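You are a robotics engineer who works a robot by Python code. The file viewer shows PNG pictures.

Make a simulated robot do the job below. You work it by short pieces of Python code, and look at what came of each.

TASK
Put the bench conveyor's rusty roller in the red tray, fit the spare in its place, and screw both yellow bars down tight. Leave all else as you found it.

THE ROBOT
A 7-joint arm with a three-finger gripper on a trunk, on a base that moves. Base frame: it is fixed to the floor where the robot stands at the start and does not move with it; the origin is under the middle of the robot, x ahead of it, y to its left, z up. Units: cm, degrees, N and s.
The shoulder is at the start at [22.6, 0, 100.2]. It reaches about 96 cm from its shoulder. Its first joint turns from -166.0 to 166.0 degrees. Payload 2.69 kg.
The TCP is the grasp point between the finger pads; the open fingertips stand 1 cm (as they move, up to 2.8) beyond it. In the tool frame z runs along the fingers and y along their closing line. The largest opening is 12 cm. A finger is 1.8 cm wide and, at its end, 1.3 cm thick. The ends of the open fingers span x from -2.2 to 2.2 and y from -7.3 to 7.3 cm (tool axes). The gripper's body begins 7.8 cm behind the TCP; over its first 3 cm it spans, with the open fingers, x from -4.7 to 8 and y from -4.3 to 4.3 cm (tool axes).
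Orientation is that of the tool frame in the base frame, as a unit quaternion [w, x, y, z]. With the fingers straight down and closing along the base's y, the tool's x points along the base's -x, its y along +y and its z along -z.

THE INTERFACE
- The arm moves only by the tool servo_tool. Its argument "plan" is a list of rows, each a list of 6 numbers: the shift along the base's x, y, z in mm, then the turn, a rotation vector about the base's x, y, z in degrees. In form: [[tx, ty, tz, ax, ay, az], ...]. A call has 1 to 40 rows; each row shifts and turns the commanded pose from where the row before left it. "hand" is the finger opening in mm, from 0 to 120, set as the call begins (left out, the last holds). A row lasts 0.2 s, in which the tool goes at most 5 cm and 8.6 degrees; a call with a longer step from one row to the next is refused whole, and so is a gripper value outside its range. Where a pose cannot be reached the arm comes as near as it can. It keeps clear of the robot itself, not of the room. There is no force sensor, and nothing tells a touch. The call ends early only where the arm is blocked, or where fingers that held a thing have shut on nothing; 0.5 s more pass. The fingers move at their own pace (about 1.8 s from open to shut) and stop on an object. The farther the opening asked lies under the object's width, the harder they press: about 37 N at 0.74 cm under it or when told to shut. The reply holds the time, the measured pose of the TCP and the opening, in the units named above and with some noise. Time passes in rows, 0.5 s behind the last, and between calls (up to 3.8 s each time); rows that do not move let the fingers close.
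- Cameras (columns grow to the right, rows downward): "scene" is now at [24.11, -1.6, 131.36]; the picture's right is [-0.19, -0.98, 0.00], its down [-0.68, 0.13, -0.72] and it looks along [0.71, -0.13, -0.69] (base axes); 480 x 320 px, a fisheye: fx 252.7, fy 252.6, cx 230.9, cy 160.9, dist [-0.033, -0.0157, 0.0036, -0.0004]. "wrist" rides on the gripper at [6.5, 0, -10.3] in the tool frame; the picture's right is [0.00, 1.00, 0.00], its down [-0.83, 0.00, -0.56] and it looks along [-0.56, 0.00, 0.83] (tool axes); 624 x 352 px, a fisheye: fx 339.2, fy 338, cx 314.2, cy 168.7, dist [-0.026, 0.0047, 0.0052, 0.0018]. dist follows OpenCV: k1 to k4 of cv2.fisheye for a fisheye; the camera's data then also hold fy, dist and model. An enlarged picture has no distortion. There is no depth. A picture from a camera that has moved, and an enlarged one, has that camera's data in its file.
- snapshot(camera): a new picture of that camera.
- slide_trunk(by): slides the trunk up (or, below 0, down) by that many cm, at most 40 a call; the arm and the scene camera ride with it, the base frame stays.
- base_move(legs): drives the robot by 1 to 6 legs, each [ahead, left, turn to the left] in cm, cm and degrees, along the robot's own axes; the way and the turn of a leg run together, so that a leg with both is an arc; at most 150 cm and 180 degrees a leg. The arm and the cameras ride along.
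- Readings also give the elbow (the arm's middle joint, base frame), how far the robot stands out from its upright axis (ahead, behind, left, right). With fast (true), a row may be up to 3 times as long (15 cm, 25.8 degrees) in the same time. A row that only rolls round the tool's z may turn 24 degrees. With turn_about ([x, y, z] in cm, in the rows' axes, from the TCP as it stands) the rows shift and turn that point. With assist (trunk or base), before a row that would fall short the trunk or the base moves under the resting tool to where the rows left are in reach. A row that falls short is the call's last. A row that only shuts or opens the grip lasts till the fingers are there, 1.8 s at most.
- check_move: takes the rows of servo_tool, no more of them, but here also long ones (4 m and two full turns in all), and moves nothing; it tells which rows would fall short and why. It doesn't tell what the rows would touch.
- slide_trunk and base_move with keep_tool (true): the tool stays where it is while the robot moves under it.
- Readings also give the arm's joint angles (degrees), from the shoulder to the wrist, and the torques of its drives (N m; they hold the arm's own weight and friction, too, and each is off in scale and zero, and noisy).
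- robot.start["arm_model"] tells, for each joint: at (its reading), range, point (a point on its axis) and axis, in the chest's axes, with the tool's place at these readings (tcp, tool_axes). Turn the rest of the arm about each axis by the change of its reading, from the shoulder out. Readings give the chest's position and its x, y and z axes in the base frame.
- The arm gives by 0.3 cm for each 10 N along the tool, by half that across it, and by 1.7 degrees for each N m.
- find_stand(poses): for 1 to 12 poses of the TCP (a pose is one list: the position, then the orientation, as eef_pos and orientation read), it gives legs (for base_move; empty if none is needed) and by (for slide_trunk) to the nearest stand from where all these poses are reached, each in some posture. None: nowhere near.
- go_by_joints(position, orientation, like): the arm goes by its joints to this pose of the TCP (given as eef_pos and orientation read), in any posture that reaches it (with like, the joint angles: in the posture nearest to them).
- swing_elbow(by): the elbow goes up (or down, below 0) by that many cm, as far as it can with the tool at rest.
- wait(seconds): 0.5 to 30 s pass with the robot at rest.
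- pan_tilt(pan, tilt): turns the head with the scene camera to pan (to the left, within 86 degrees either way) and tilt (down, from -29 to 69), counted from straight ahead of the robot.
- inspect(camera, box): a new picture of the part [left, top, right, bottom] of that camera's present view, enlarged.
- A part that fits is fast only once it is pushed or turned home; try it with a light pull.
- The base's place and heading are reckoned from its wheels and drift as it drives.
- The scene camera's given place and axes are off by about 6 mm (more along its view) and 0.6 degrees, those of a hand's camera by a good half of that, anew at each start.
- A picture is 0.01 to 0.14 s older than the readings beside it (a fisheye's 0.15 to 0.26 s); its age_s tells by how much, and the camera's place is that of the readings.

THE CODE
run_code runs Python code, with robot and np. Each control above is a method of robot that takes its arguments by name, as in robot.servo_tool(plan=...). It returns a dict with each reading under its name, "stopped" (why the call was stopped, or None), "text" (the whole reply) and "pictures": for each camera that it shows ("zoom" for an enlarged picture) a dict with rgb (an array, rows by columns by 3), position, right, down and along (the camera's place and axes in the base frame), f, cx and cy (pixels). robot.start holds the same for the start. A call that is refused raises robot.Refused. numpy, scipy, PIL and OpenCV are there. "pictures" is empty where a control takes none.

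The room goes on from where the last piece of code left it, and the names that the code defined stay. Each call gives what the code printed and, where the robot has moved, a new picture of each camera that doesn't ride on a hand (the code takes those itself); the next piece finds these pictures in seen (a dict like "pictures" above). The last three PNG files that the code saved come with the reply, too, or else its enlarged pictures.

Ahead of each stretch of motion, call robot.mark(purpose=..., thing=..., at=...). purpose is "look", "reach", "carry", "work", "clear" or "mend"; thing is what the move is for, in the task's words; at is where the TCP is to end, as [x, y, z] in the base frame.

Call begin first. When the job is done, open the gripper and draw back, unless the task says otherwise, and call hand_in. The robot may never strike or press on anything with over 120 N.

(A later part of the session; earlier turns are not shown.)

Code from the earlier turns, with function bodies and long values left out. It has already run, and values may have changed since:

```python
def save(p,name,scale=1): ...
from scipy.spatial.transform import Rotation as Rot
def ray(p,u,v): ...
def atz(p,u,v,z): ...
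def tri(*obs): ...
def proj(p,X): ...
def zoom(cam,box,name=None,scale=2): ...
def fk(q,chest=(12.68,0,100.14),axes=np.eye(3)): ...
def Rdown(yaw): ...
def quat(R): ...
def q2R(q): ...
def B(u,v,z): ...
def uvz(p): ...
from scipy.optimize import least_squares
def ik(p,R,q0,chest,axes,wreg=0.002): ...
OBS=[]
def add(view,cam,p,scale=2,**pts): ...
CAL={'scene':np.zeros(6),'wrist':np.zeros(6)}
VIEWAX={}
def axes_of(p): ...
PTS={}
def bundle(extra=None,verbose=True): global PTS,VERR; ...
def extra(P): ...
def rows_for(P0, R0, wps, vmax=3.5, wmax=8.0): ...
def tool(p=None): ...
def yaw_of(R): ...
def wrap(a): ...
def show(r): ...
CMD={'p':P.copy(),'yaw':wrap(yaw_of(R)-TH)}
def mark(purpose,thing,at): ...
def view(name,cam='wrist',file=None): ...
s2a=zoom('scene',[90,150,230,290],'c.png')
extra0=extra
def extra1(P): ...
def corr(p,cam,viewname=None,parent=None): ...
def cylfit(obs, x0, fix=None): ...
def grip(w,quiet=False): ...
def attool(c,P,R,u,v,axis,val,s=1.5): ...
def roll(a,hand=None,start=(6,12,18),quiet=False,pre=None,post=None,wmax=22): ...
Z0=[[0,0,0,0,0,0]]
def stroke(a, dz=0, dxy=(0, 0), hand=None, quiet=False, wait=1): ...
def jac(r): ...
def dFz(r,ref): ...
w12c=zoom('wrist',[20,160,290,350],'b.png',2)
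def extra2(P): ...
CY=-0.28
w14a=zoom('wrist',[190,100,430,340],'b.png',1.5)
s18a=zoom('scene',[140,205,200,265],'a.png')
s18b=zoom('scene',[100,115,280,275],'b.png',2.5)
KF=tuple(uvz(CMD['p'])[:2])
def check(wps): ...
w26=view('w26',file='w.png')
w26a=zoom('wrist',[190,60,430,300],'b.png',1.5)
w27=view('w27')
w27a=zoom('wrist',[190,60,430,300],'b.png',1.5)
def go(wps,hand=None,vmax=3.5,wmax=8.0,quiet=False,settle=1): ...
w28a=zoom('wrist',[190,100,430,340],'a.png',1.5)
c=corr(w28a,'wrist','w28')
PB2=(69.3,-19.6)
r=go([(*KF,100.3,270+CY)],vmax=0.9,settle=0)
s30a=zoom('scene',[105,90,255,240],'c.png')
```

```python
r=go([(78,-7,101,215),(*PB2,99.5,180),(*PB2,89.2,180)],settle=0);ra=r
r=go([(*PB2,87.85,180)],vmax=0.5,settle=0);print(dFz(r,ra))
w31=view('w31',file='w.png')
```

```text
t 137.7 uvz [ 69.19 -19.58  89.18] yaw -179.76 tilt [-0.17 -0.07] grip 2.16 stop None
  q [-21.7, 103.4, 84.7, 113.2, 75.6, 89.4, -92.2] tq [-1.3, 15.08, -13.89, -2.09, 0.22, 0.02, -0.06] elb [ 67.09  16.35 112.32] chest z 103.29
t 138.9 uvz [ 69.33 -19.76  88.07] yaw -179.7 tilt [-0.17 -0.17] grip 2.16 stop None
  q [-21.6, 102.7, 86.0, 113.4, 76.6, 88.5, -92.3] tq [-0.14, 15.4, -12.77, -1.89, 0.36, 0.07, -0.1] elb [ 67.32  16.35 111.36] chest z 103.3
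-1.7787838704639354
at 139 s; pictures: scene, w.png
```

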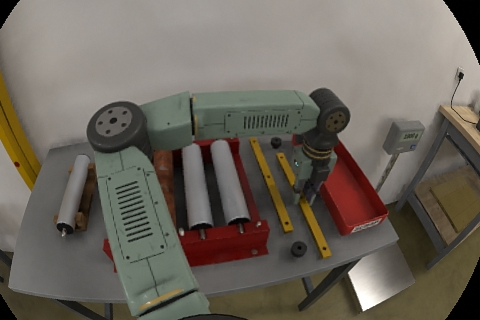

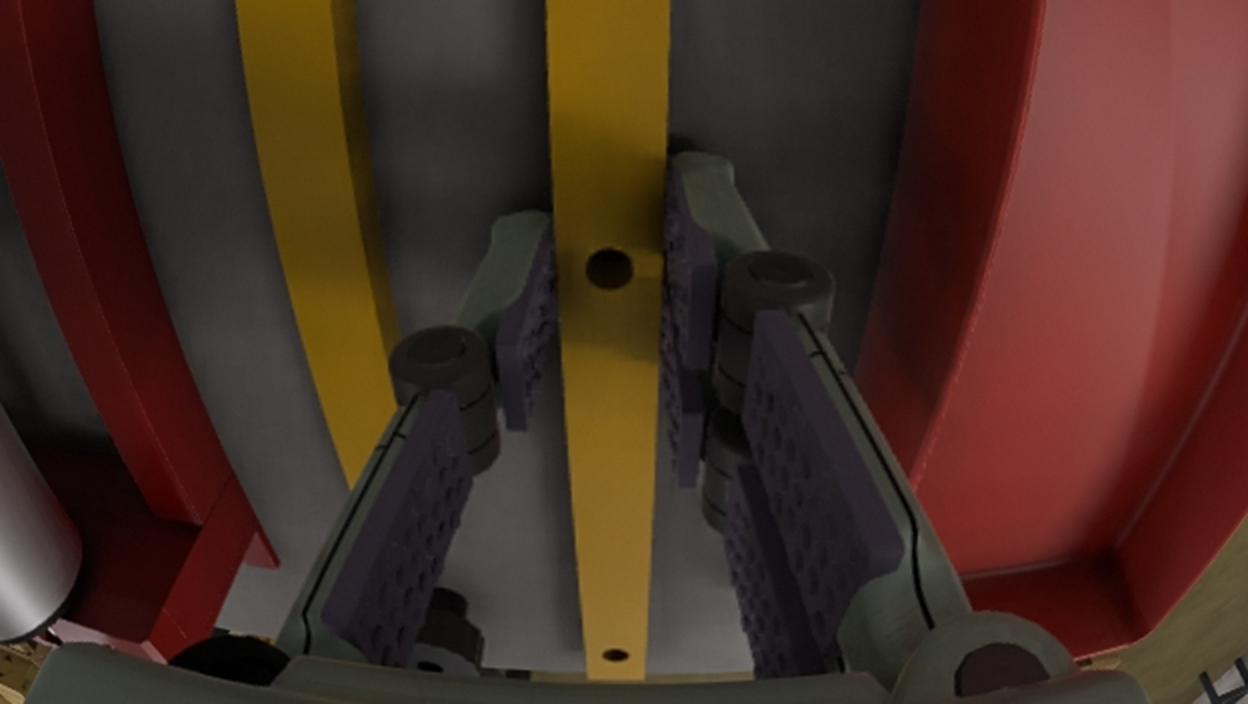

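```python
mark('clear','far yellow bar',(*PB2,96))
r=grip(34);barF_park=(tool(),dict(CMD))
w32=view('w32');w32a=zoom('wrist',[190,100,430,340],'a.png',1.5)
r=go([(*PB2,94,180)],quiet=True,settle=0)
RC=(74.57,13.11)
mark('reach','rusty roller',(*RC,92.3))
r=go([(70,-13,99.5,180),(*RC,99.5,180+CY)],hand=60,settle=2)
w33=view('w33',file='w.png');w33a=zoom('wrist',[140,0,490,350],'b.png',2)
```

```text
t 139.4 uvz [ 69.32 -19.72  87.96] yaw 179.73 tilt [-0.17 -0.02] grip 3.34 stop None
  q [-21.6, 102.6, 86.0, 113.4, 76.7, 88.5, -91.7] tq [-0.93, 14.84, -12.12, -1.81, 0.14, 0.13, -0.07] elb [ 67.32  16.35 111.36] chest z 103.3
t 143.7 uvz [74.64 13.   99.57] yaw 179.8 tilt [-0.19 -0.17] grip 6.01 stop None
  q [-67.7, 105.0, 69.4, 111.9, 67.6, 102.7, -49.2] tq [-1.28, 14.23, -11.68, -2.78, 0.17, 0.17, 0.02] elb [ 49.72  37.6  113.75] chest z 103.32
at 144 s; pictures: scene, a.png, w.png, b.png
```

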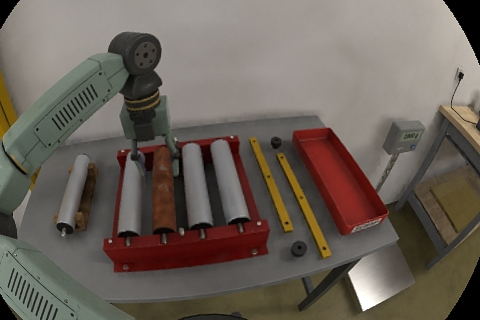

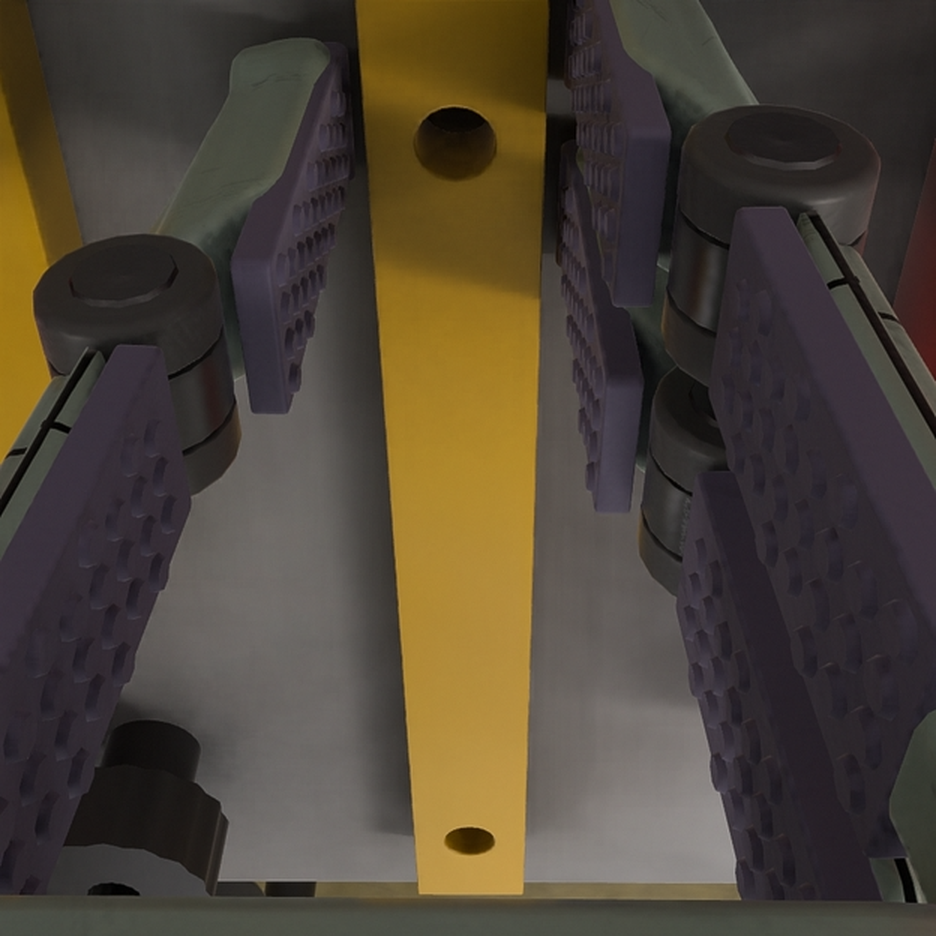

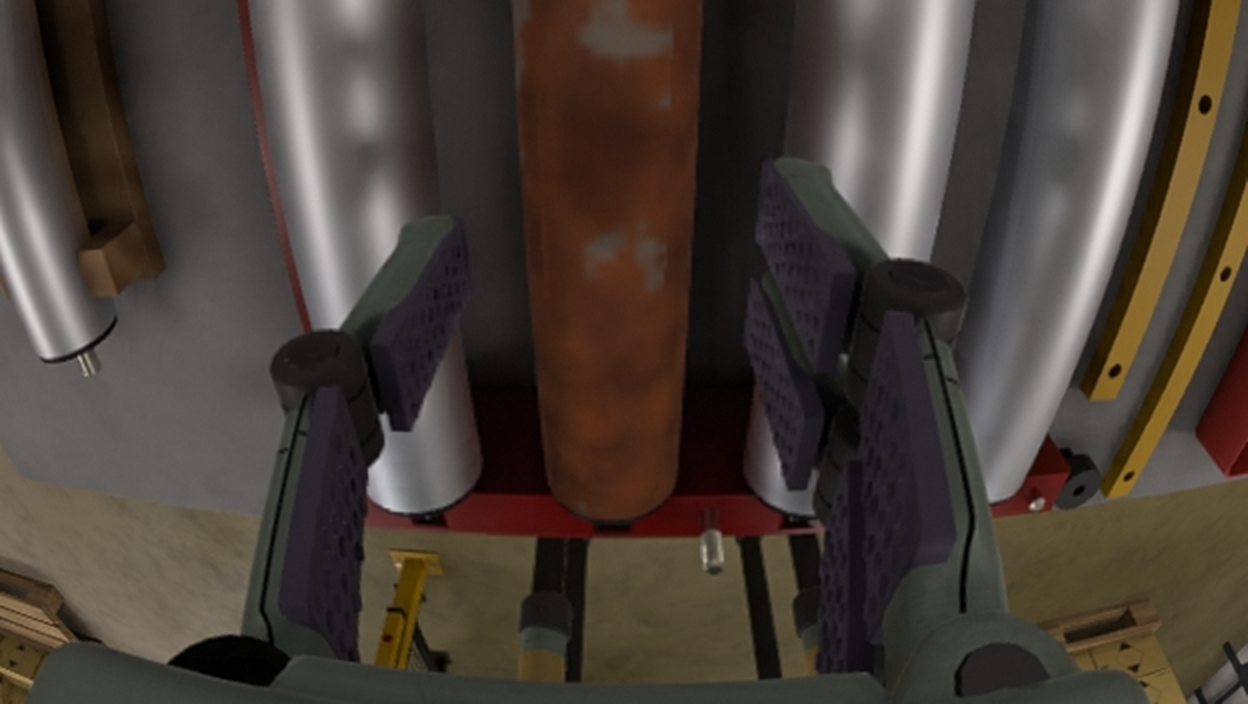

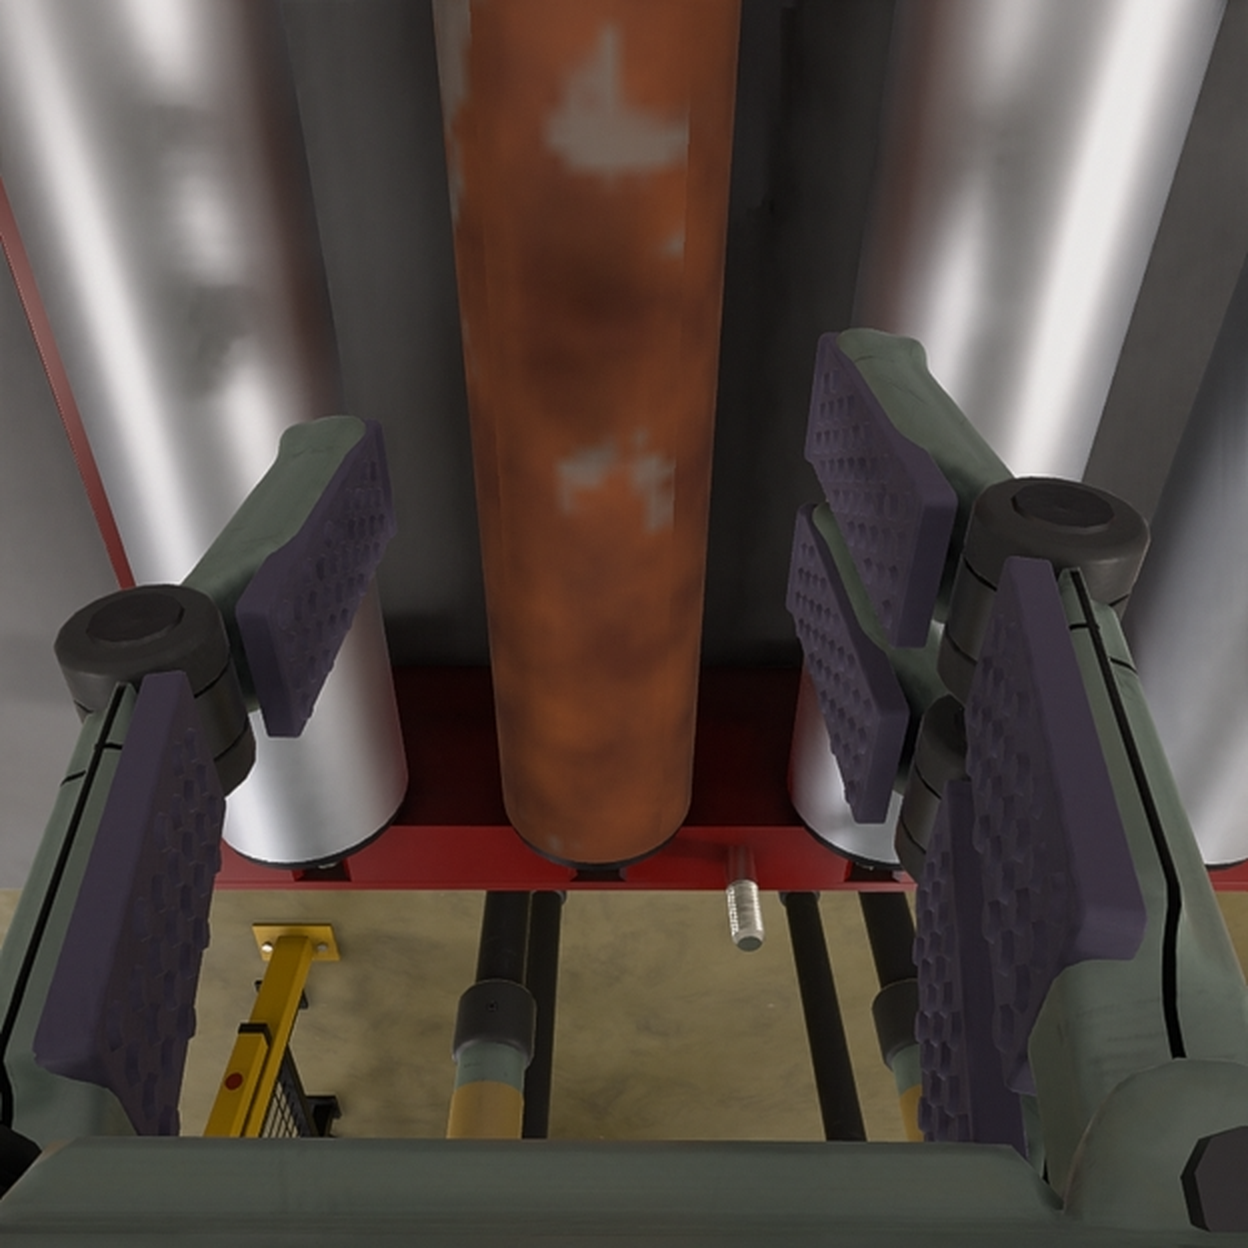

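```python
import inspect as _i
src='''
def bundle(extra=None,verbose=True):
    global PTS,VERR
    names=sorted({o[3] for o in OBS});views=sorted({o[0] for o in OBS})
    rays=[ray(o[2],o[4],o[5]) for o in OBS]
    x0=[np.zeros(12),np.zeros(3),np.zeros(6*len(views))]
    for n in names:
        if n in PTS: x0.append(PTS[n])
        else:
            o=[o for o in OBS if o[3]==n][0];x0.append(atz(o[2],o[4],o[5],90))
    x0=np.concatenate(x0);nv=15+6*len(views)
    O=np.array([r[0] for r in rays]);D=np.array([r[1] for r in rays]);A=np.array([VIEWAX[o[0]] for o in OBS])
    ci=np.array([0 if o[1]=='scene' else 1 for o in OBS]);vi=np.array([views.index(o[0]) for o in OBS]);pi=np.array([names.index(o[3]) for o in OBS])
    old=np.array([o[0] in('s0','w0') for o in OBS])
    SV=np.array([[.3,.3,.2,.15,.15,.6] if v in LAG else [.05,.05,.05,.08,.08,.08] for v in views])
    def f(x,full=False):
        cal=x[:12].reshape(2,6);b=x[12:15];ve=x[15:nv].reshape(-1,6);P=x[nv:].reshape(-1,3)
        o=O+np.einsum('nij,nj->ni',A,cal[ci,:3])+ve[vi,:3]
        d=Rot.from_rotvec(np.radians(np.einsum('nij,nj->ni',A,cal[ci,3:])+ve[vi,3:])).apply(D)
        Rb=Rot.from_euler('z',b[2],degrees=True)
        o[old]=Rb.apply(o[old])+[b[0],b[1],0];d[old]=Rb.apply(d[old])
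        e=P[pi]-o;L=np.linalg.norm(e,axis=1,keepdims=True);res=(e/L-d)
        if full: return np.linalg.norm(res*L,axis=1)
        pr=[cal[0]/[.5,.5,.8,.5,.5,.5],cal[1]/[.3,.3,.4,.3,.3,.3],b/[.4,.4,.4],(ve/SV).ravel()]
        PP=dict(zip(names,P))
        return np.concatenate([(res/0.0012).ravel()]+pr+[np.array(extra(PP)) if extra else []])
    r=least_squares(f,x0,loss='soft_l1',f_scale=2.)
    x=r.x;CAL['scene']=x[:6];CAL['wrist']=x[6:12];PTS=dict(zip(names,x[nv:].reshape(-1,3)));VERR=dict(zip(views,x[15:nv].reshape(-1,6)))
    sd=np.sqrt(np.diag(np.linalg.pinv(r.jac.T@r.jac)))
    if verbose:
        print('cost',round(r.cost,1),'cal',CAL,'sd',sd[:12],'base',x[12:15])
        for i,n in enumerate(names):
            if n[0] in 'hkps': print(n,uvz(PTS[n]))
        e=f(x,True);print('worst',[(OBS[i][0],OBS[i][3],round(e[i],2)) for i in np.argsort(-e)[:5]])
'''
exec(src)
LAG={'w1','s1','w2','w12','w18','w9','w5'}
# s2a was taken at rest: give it its own view
OBS[:]=[(('s2',)+o[1:]) if o[2] is s2a else o for o in OBS]
OBS[:]=[o for o in OBS if not (o[3] in('f1','f2','f3','f4','t1','t2'))]
add('w33','wrist',w33a,studN=(749,943),f1=(821,339),f2=(805,456),f3=(800,511),f4=(786,607),t1=(381,425),t2=(396,529))
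add('w33','wrist',w33,pinNR=(1037,506),park1=(1079,489),spareN=(93,374))
add('w28','wrist',w28a,1.5,studF=(447,217),hFR=(463,838))
add('w14','wrist',w14a,1.5,studN=(453,231),hNL=(464,842),hNC=(456,157))
add('s18','scene',s18a,studN=(682,353))
add('s18','scene',s18b,2.5,hFL=(247,289),hFR=(904,215),knobF=(577,201),pinNR=(1061,713),boltR=(1038,887),flangeR=(1123,905))
add('s30','scene',s30a,studF=(500,323),studN=(526,851))
for k in('f1','f2','f3','f4','t1','t2'): PTS.pop(k)
P33,R33=tool(w33)
def extra3(P):
    T={k:R33.T@(P[k]-P33) for k in('f1','f2','f3','f4','t1','t2')}
    r=extra0(P)
    r+=[(T[k][1]-3.0)/.04 for k in('f1','f2','f3','f4')]+[(T[k][1]+3.0)/.04 for k in('t1','t2')]
    r+=[(T[k][2]-T['f1'][2])/.03 for k in('f2','f3','f4','t1','t2')]
    r+=[(T[a][0]+T[b][0])/.08 for a,b in(('f1','f4'),('f2','f3'),('t1','t2'))]
    r+=[(P[a][2]-P['hNR'][2])/.03 for a in('hNC','cNLb','cNLf')]+[(P['studN'][2]-P['studF'][2])/.02,(P['hNR'][2]-93.2)/.02]
    r+=list((P['hNC']-P['knobN'])[:2]/.03)+list((P['studN']-P['knobN'])[:2]/.02)+list((P['studF']-P['knobF'])[:2]/.02)
    return r
bundle(extra3)
print({k:VERR[k] for k in LAG})
print(R33.T@(PTS['f1']-P33))
s33=view('s33','scene');s33a=zoom('scene',[30,145,130,245],'a.png',2.5)
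w33b=zoom('wrist',[0,90,110,200],'b.png',1.5)
print(cylfit([(corr(w33a,'wrist','w33'),2,[(433,0),(503,790),(741,0),(692,790)]),(corr(s30a,'scene','s30'),2,[(371,402),(348,870),(483,410),(496,860)])],[13,91.3,13,91.3,2.5],lambda x:[x[1]-x[3]]))
```

```text
cost 33.2 cal {'scene': array([-0.13, -0.41,  0.32,  0.51,  0.5 ,  0.01]), 'wrist': array([ 0.4 , -0.06,  0.13, -0.  , -0.05, -0.14])} sd [0.12 0.13 0.11 0.13 0.12 0.1  0.03 0.04 0.05 0.1  0.08 0.1 ] base [-0.    0.06 -0.12]
hFL [88.43 24.42 93.2 ]
hFR [88.25 -5.66 93.21]
hNC [60.67  9.47 93.2 ]
hNL [60.77 24.55 93.21]
hNR [60.58 -5.48 93.2 ]
knobF [88.35  9.36 96.05]
knobN [60.67  9.47 96.05]
park1 [ 55.53 -13.64  87.84]
pinNL [60.77 24.55 92.94]
pinNR [60.6  -5.5  92.91]
spareN [65.03 39.6  89.04]
studF [88.35  9.36 94.83]
studN [60.67  9.48 94.84]
worst [('s0', 'labBR', np.float64(0.2)), ('s0', 'benchRb', np.float64(0.1)), ('s18', 'pinNR', np.float64(0.08)), ('s0', 'labTR', np.float64(0.06)), ('w0', 'boltR', np.float64(0.06))]
{'w5': array([ 0.16, -0.13, -0.04,  0.06,  0.01, -1.63]), 'w12': array([-0.04, -0.03, -0.02,  0.08, -0.02,  0.11]), 'w9': array([-0.2 , -0.01, -0.19,  0.04,  0.04,  0.27]), 's1': array([-0.04,  0.  ,  0.01, -0.01, -0.04, -0.06]), 'w18': array([-0.2 , -0.25,  0.  , -0.03,  0.01,  0.38]), 'w2': array([-0.14,  0.02,  0.16, -0.02,  0.01,  0.14]), 'w1': array([-0.17,  0.11, -0.02, -0.03, -0.03, -0.06])}
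[2.14 3.03 2.35]
(array([13.21, 91.95, 13.1 , 91.95,  2.42]), array([-0.04, -0.  , -0.01, -0.01,  0.06, -0.02,  0.04, -0.02, -0.  ]))
at 144 s; pictures: a.png, b.png
```

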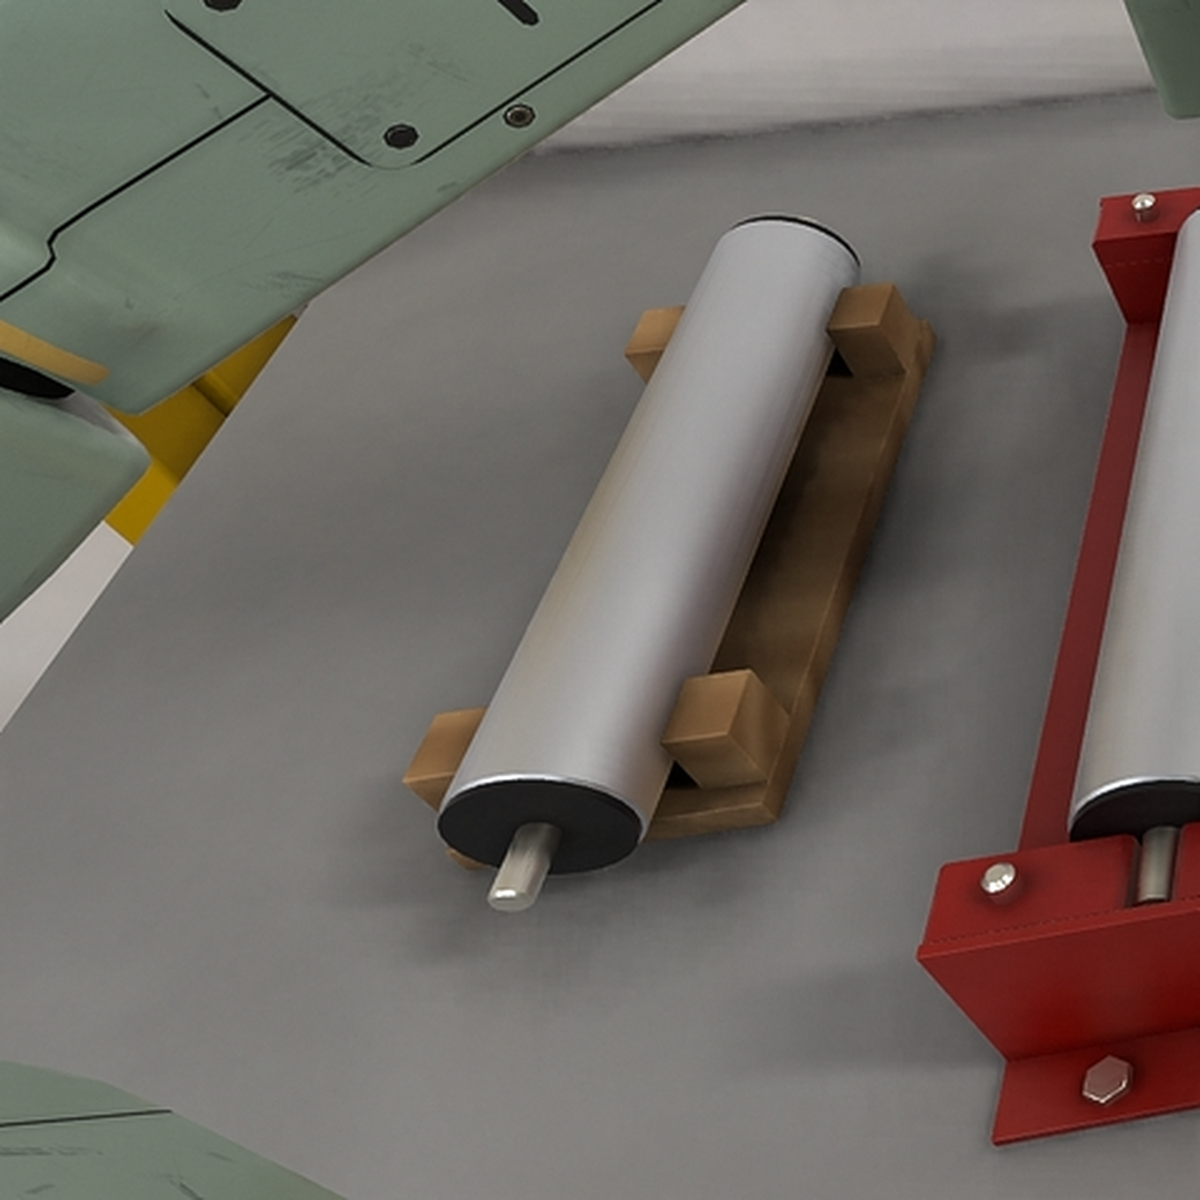

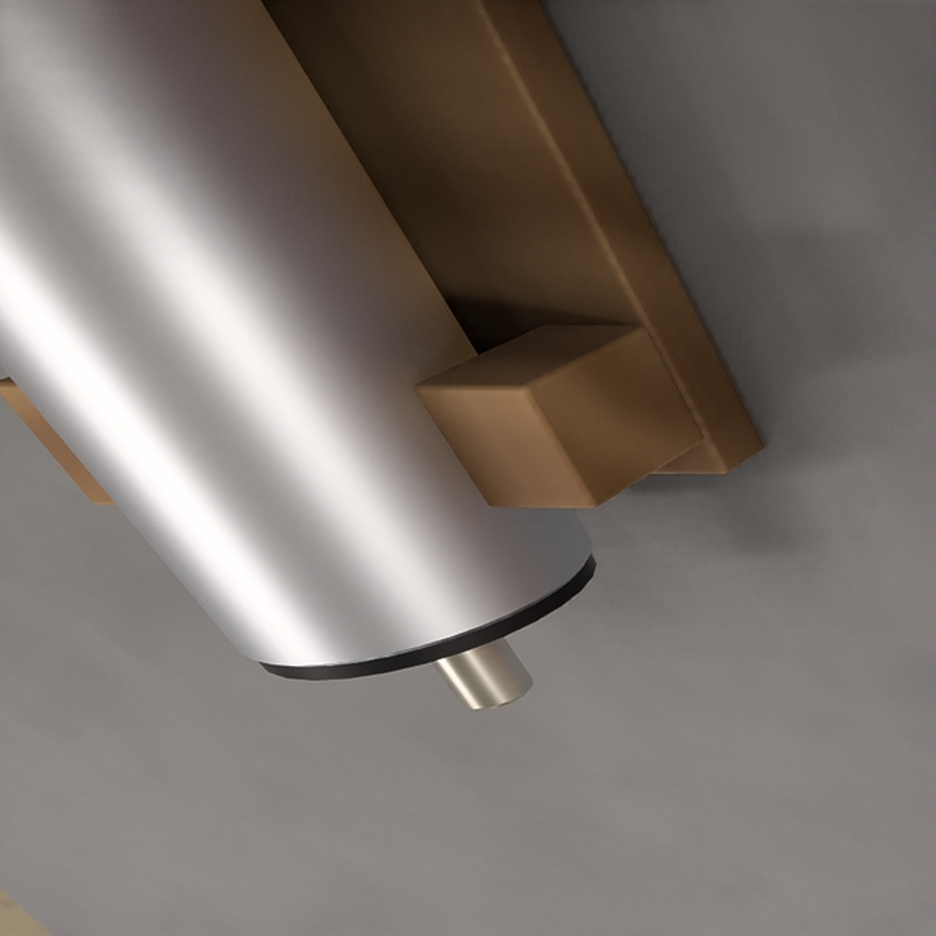

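```python
RC=(74.53,13.2)
r=go([(*RC,92.25,180+CY)],vmax=1.8);ra=r
w34=view('w34');w34a=zoom('wrist',[140,0,490,350],'a.png',1.5)
if abs(tool()[0][2]-92.25)<0.25:
    r=grip(35);rust_pick=(tool(),dict(CMD));rb=r
    w35=view('w35');w35a=zoom('wrist',[140,0,490,350],'b.png',2)
    w35b=zoom('wrist',[230,200,390,352])
    s35=view('s35','scene');s35a=zoom('scene',[140,205,200,265],'c.png')
```

```text
t 145.4 uvz [74.49 13.08 92.38] yaw 179.77 tilt [-0.25 -0.16] grip 6.01 stop None
  q [-69.6, 103.5, 78.4, 117.2, 72.5, 93.9, -49.3] tq [-1.22, 13.47, -12.39, -2.28, 0.08, 0.02, -0.03] elb [ 48.92  38.23 112.09] chest z 103.17
t 146.4 uvz [74.49 13.14 92.39] yaw 179.81 tilt [-0.24 -0.1 ] grip 4.93 stop None
  q [-69.6, 103.5, 78.4, 117.2, 72.5, 93.9, -49.3] tq [0.33, 13.63, -12.5, -2.11, -0.41, -0.19, 0.0] elb [ 48.92  38.23 112.09] chest z 103.17
at 146 s; pictures: scene, a.png, b.png, c.png
```

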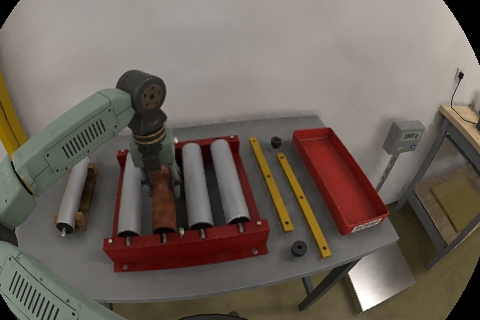

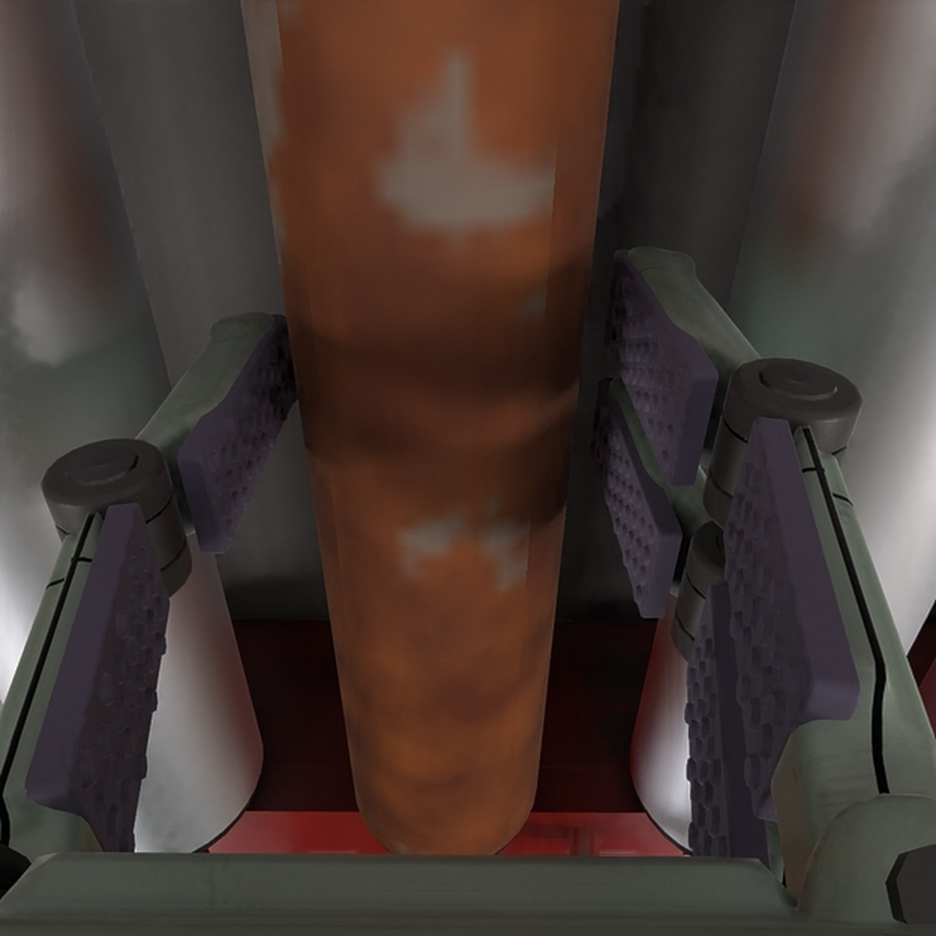

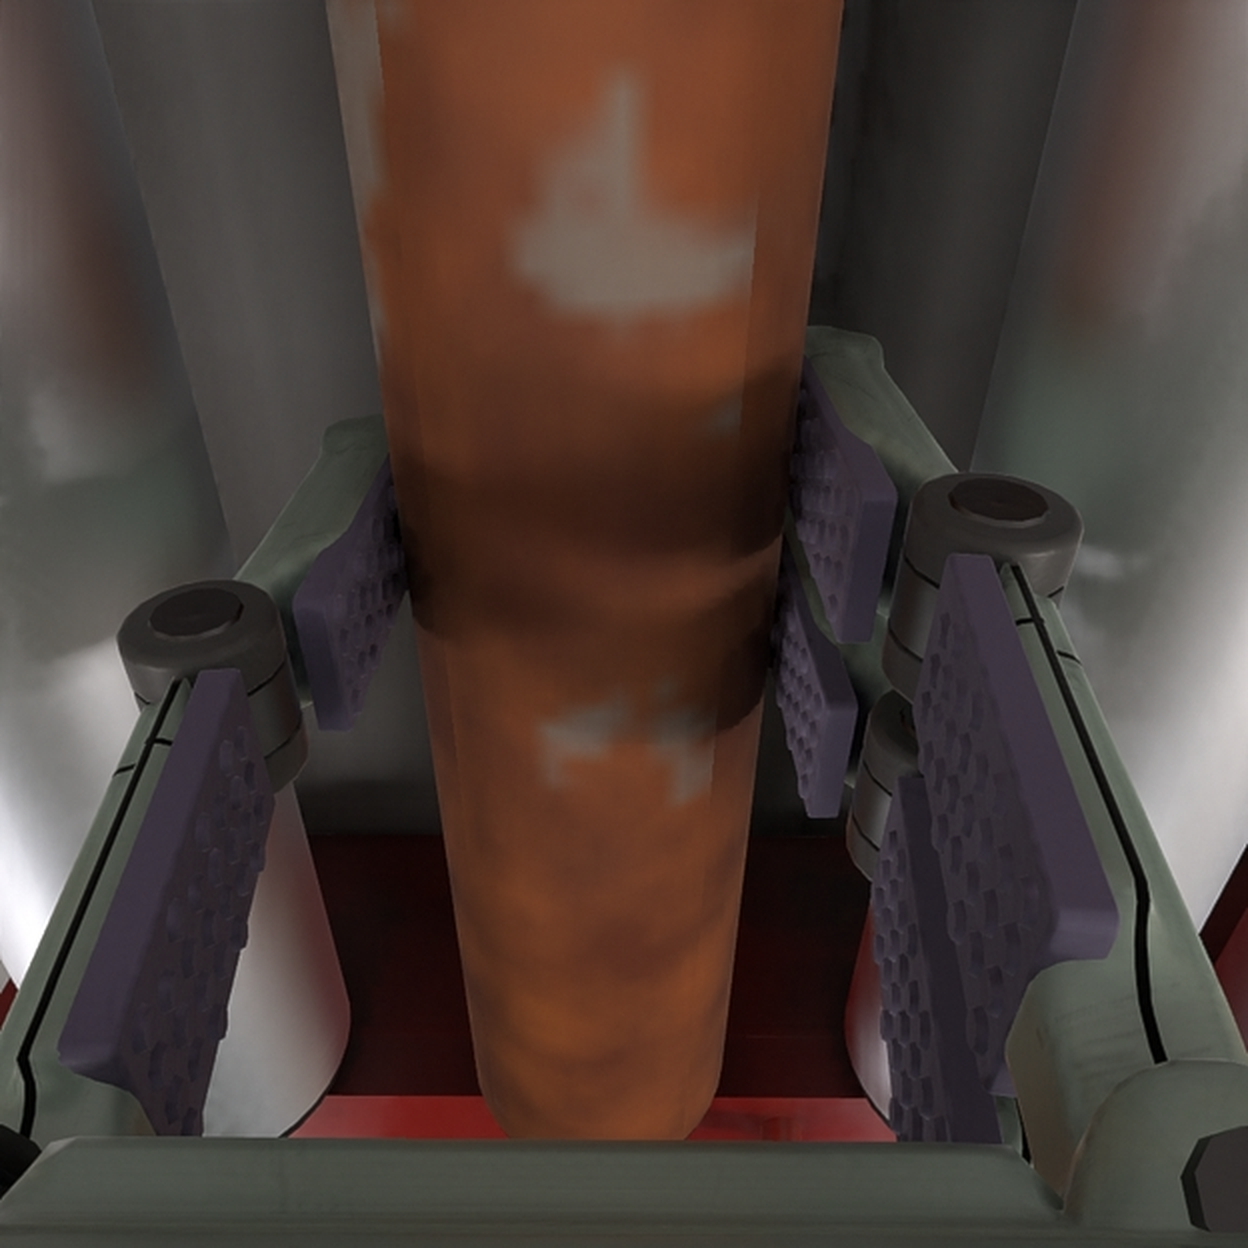

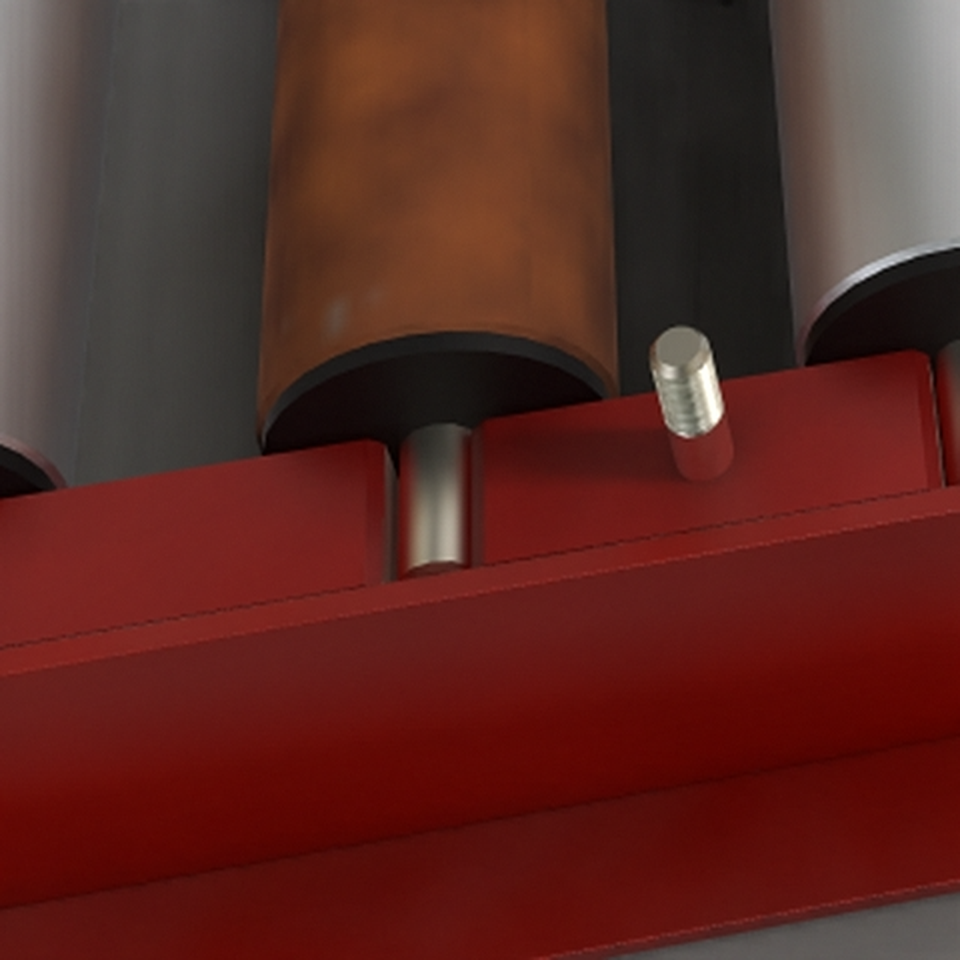

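```python
TR=(74.0,-32.0)
mark('carry','rusty roller',(*TR,88.9))
r=go([(74.53,13.25,101.5,180+CY)],vmax=1.5,settle=0);print(dFz(r,rb))
w36=view('w36',file='w.png');w36a=zoom('wrist',[140,0,490,350])
s36=view('s36','scene');s36a=zoom('scene',[115,180,205,270],'c.png')
s36b=zoom('scene',[270,105,410,245],'a.png')
```

```text
t 148.7 uvz [ 74.53  13.22 101.51] yaw 179.7 tilt [-0.18 -0.1 ] grip 4.93 stop None
  q [-69.0, 110.0, 69.7, 110.1, 63.6, 101.0, -47.0] tq [-0.6, 14.09, -14.15, -3.75, 0.15, 0.02, -0.07] elb [ 48.52  37.05 116.98] chest z 103.16
4.994752526300952
at 149 s; pictures: scene, w.png, c.png, a.png
```

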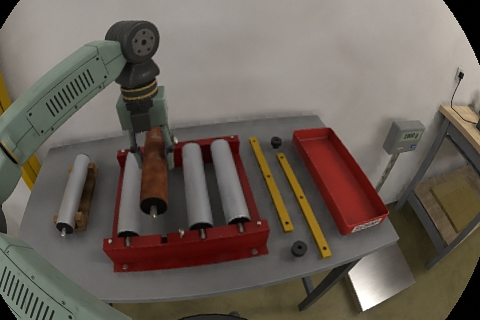

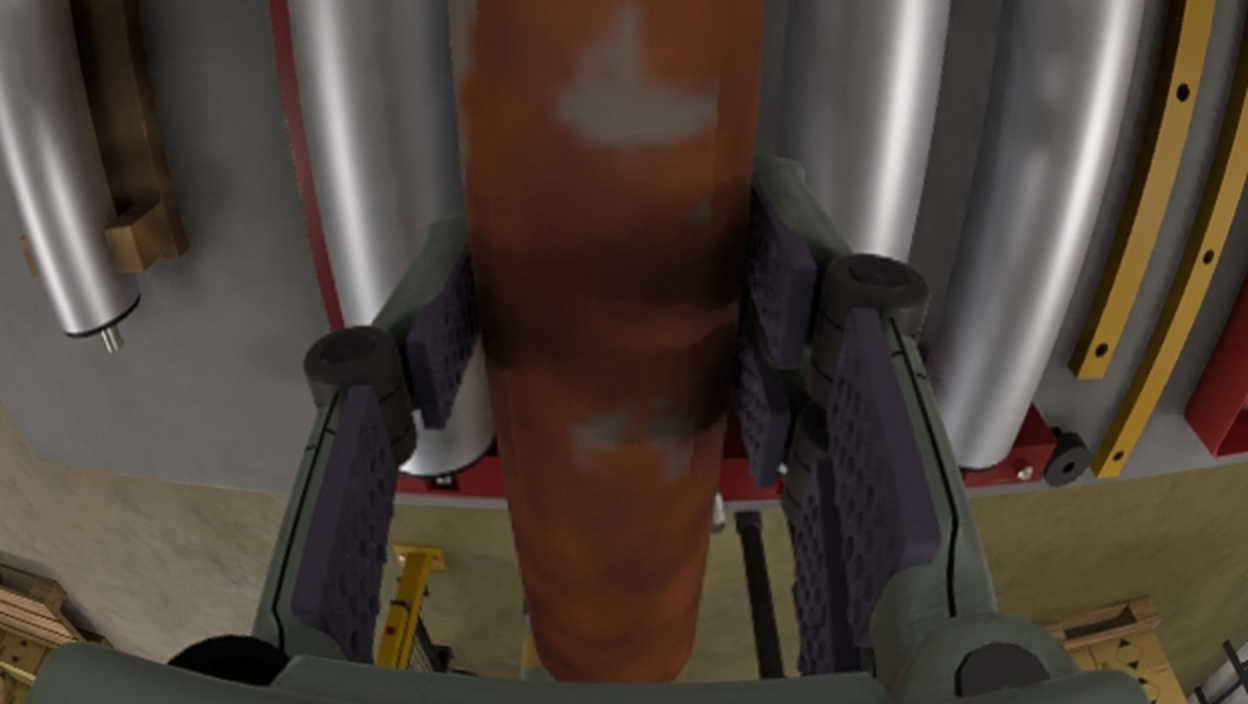

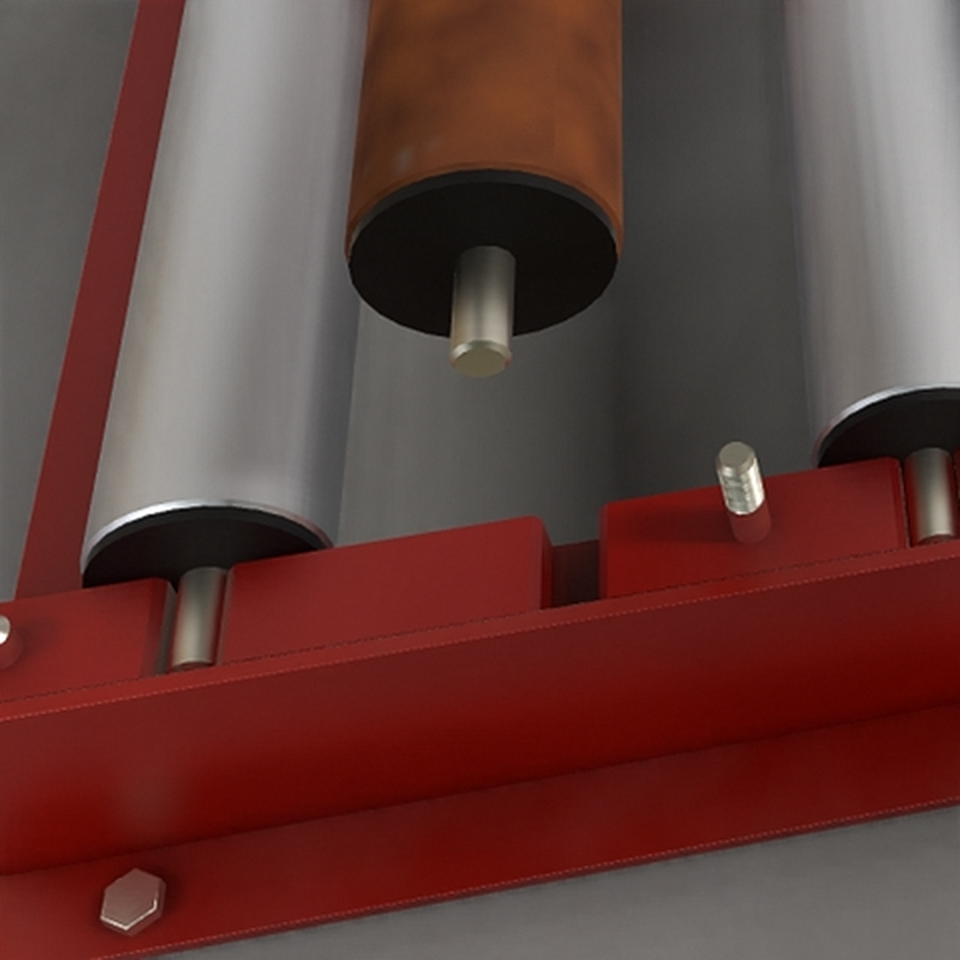

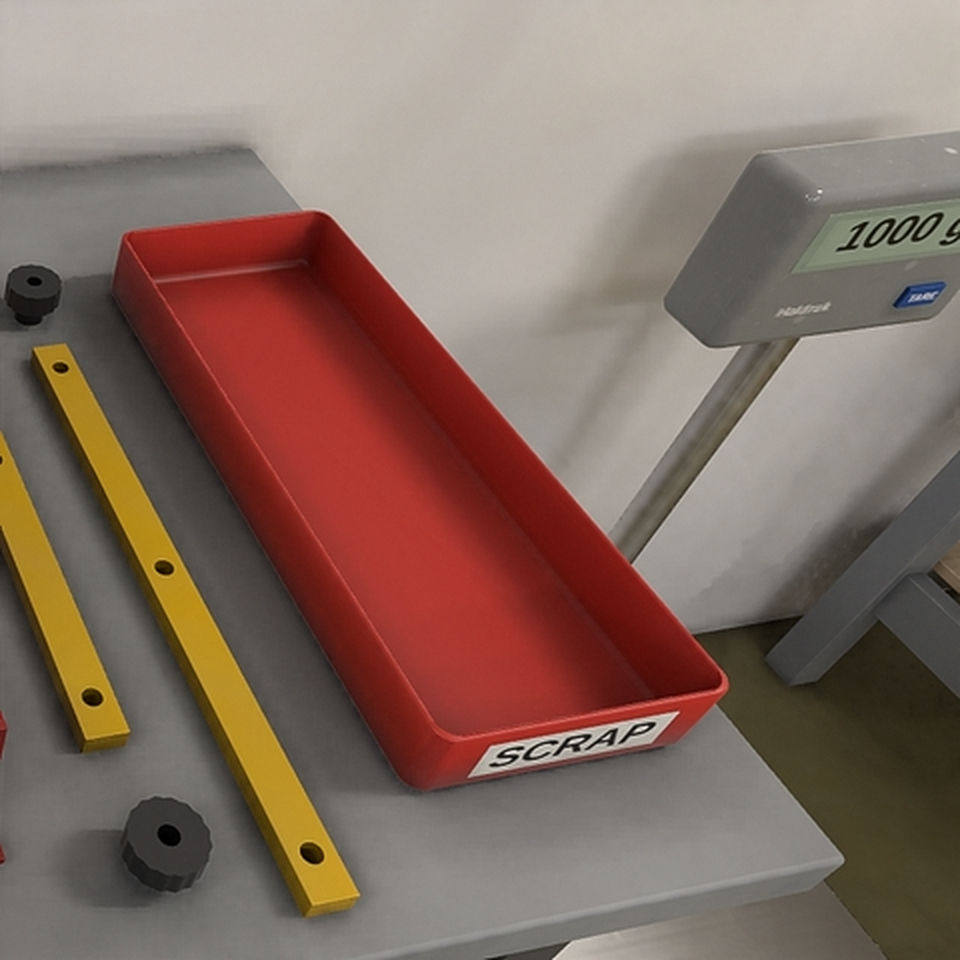

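```python
c=corr(s36b,'scene','s36')
print([uvz(atz(c,u/2,v/2,90)) for u,v in[(443,741),(733,688),(120,233),(323,210)]])
c=corr(s36a,'scene','s36');P36,R36=tool(w36)
axz=91.3+(101.51-92.39)
print('rusty axle tip',uvz(atz(c,480/2,361/2,axz)),R36.T@(atz(c,480/2,361/2,axz)-P36))
wp=[(74.2,-12,101.5,180),(*TR,97,180),(*TR,90.2,180)]
if check(wp):
    r=go(wp,settle=0);ra=r
    w37=view('w37',file='w.png');zoom('scene',[270,105,410,245],'a.png')
```

```text
[array([ 56.23, -25.3 ,  90.  ]), array([ 56.15, -38.78,  90.  ]), array([ 91.55, -25.46,  90.  ]), array([ 91.46, -38.95,  90.  ])]
rusty axle tip [ 59.92  13.35 100.42] [-14.6   -0.05   1.14]
every row is in reach
t 152.7 uvz [ 74.08 -32.15  90.33] yaw 179.97 tilt [ 0.1  -0.09] grip 4.93 stop None
  q [-0.4, 106.6, 92.3, 86.6, 73.4, 88.8, -85.5] tq [-0.58, 21.01, -15.87, -2.92, -0.01, 0.12, -0.02] elb [ 67.9    3.89 113.6 ] chest z 103.22
at 153 s; pictures: scene, w.png, a.png
```

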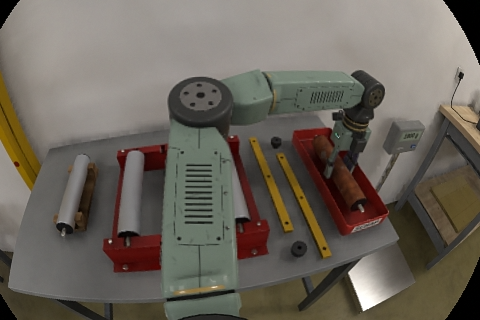

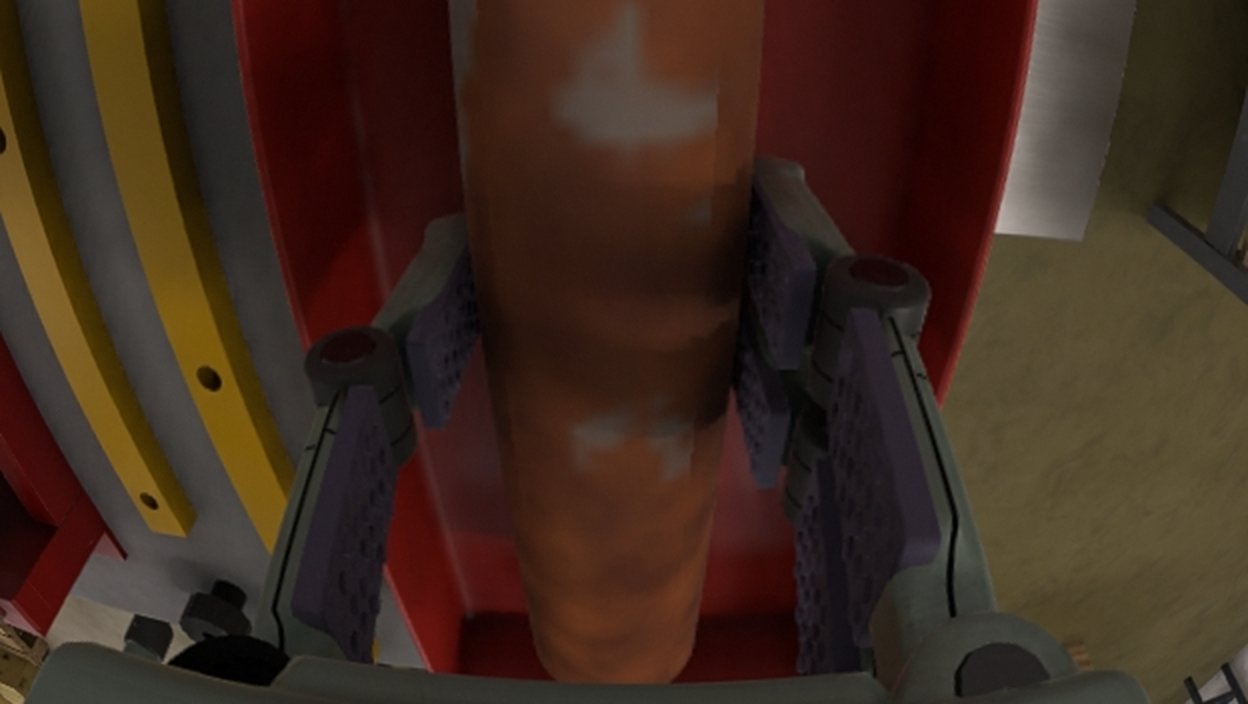

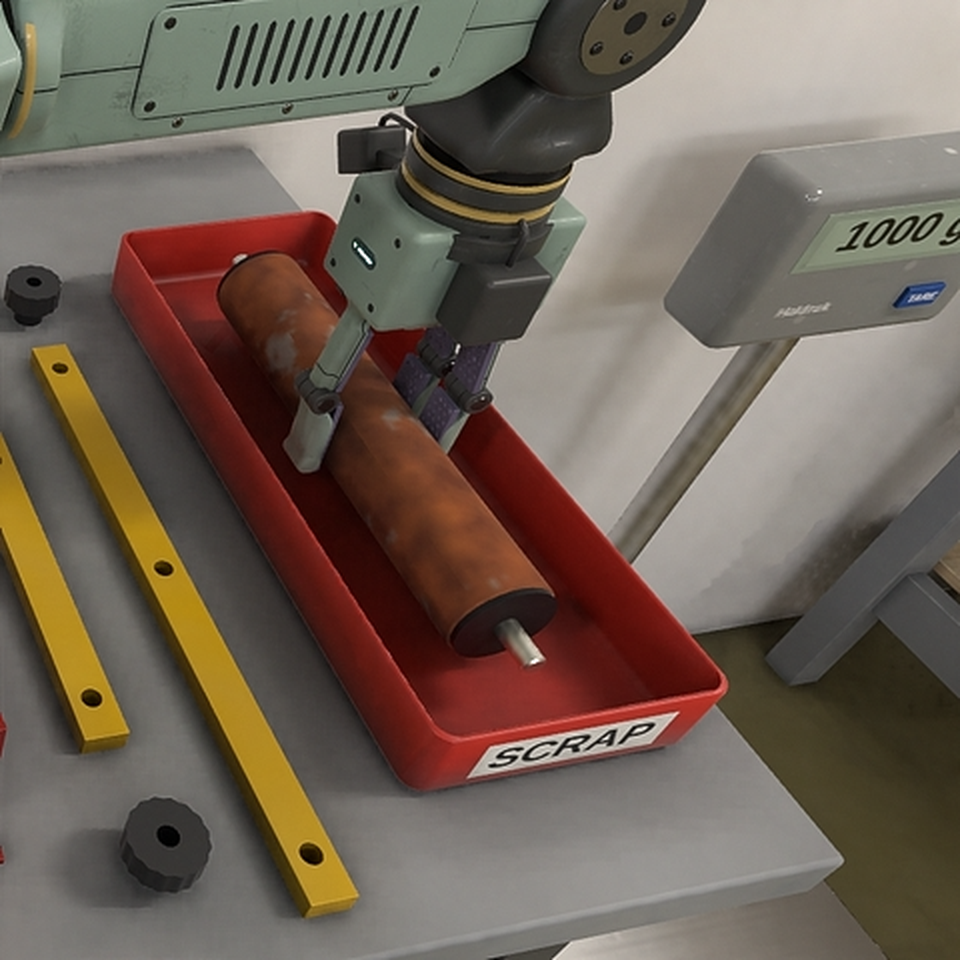

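```python
r=go([(*TR,88.7,180)],vmax=0.5,settle=0);print(dFz(r,ra))
sp_obs=[(corr(s33a,'scene','s33'),2.5,[(718,245),(442,810),(826,365),(712,668)]),(corr(w33b,'wrist','w33'),1.5,[(262,0),(478,352),(10,375),(240,650)]),(corr(w12c,'wrist','w12'),2,[(680,601),(1000,604),(560,733),(1100,737)])]
print(cylfit(sp_obs,[39.6,89,39.6,89,2.5],lambda x:[x[1]-x[3]]))
x,e=tri((corr(s33a,'scene','s33'),511/2.5,899/2.5),(corr(w12c,'wrist','w12'),1199/2,671/2));print(uvz(x),e)
```

```text
t 154.1 uvz [ 74.02 -32.06  89.02] yaw 179.87 tilt [-0.11 -0.01] grip 4.93 stop None
  q [-0.5, 105.7, 93.0, 87.1, 74.1, 87.8, -85.7] tq [0.36, 18.11, -11.68, -2.33, -0.07, 0.12, 0.05] elb [ 68.09   3.61 112.83] chest z 103.31
-8.910806525769361
(array([39.74, 88.78, 39.65, 88.77,  2.5 ]), array([-0.04,  0.01, -0.08, -0.02,  0.07,  0.05, -0.02, -0.01,  0.01,
       -0.04,  0.01,  0.06,  0.01]))
[65.1  39.78 88.87] [0.03, 0.03]
at 154 s; pictures: scene
```

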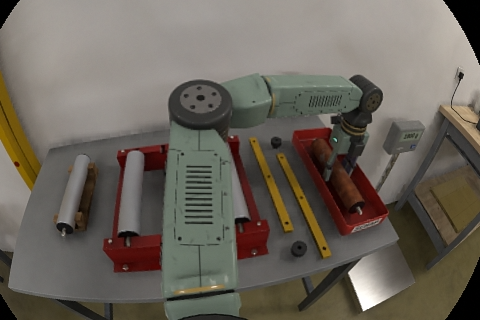

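```python
SP=(79.7,39.68)
mark('clear','rusty roller',(*TR,97))
r=grip(66)
wp=[(*TR,96,180),(74.5,-22,100,180),(79,30,100,180),(*SP,97,180+CY)]
if check(wp+[(*SP,89.8,180)]):
    mark('reach','spare roller',(*SP,89.8))
    r=go(wp,vmax=4.0,settle=2)
    w38=view('w38',file='w.png');w38a=zoom('wrist',[140,0,490,350],'b.png',2)
    s38=view('s38','scene');s38a=zoom('scene',[40,195,110,265],'c.png')
```

```text
t 154.9 uvz [ 73.95 -31.99  88.8 ] yaw 179.9 tilt [ 0.04 -0.03] grip 6.56 stop None
  q [-0.5, 105.5, 93.3, 87.2, 74.3, 87.6, -85.7] tq [-0.87, 19.15, -12.69, -2.12, 0.11, 0.02, -0.06] elb [ 68.35   3.55 112.73] chest z 103.29
every row is in reach
t 160.0 uvz [79.59 39.55 97.13] yaw 179.88 tilt [-0.04 -0.09] grip 6.56 stop None
  q [-77.6, 103.3, 79.6, 81.6, 78.0, 102.0, -6.3] tq [-1.18, 19.49, -12.27, -1.49, 0.12, 0.0, -0.06] elb [ 44.25  40.26 112.45] chest z 103.35
at 160 s; pictures: scene, w.png, b.png, c.png
```

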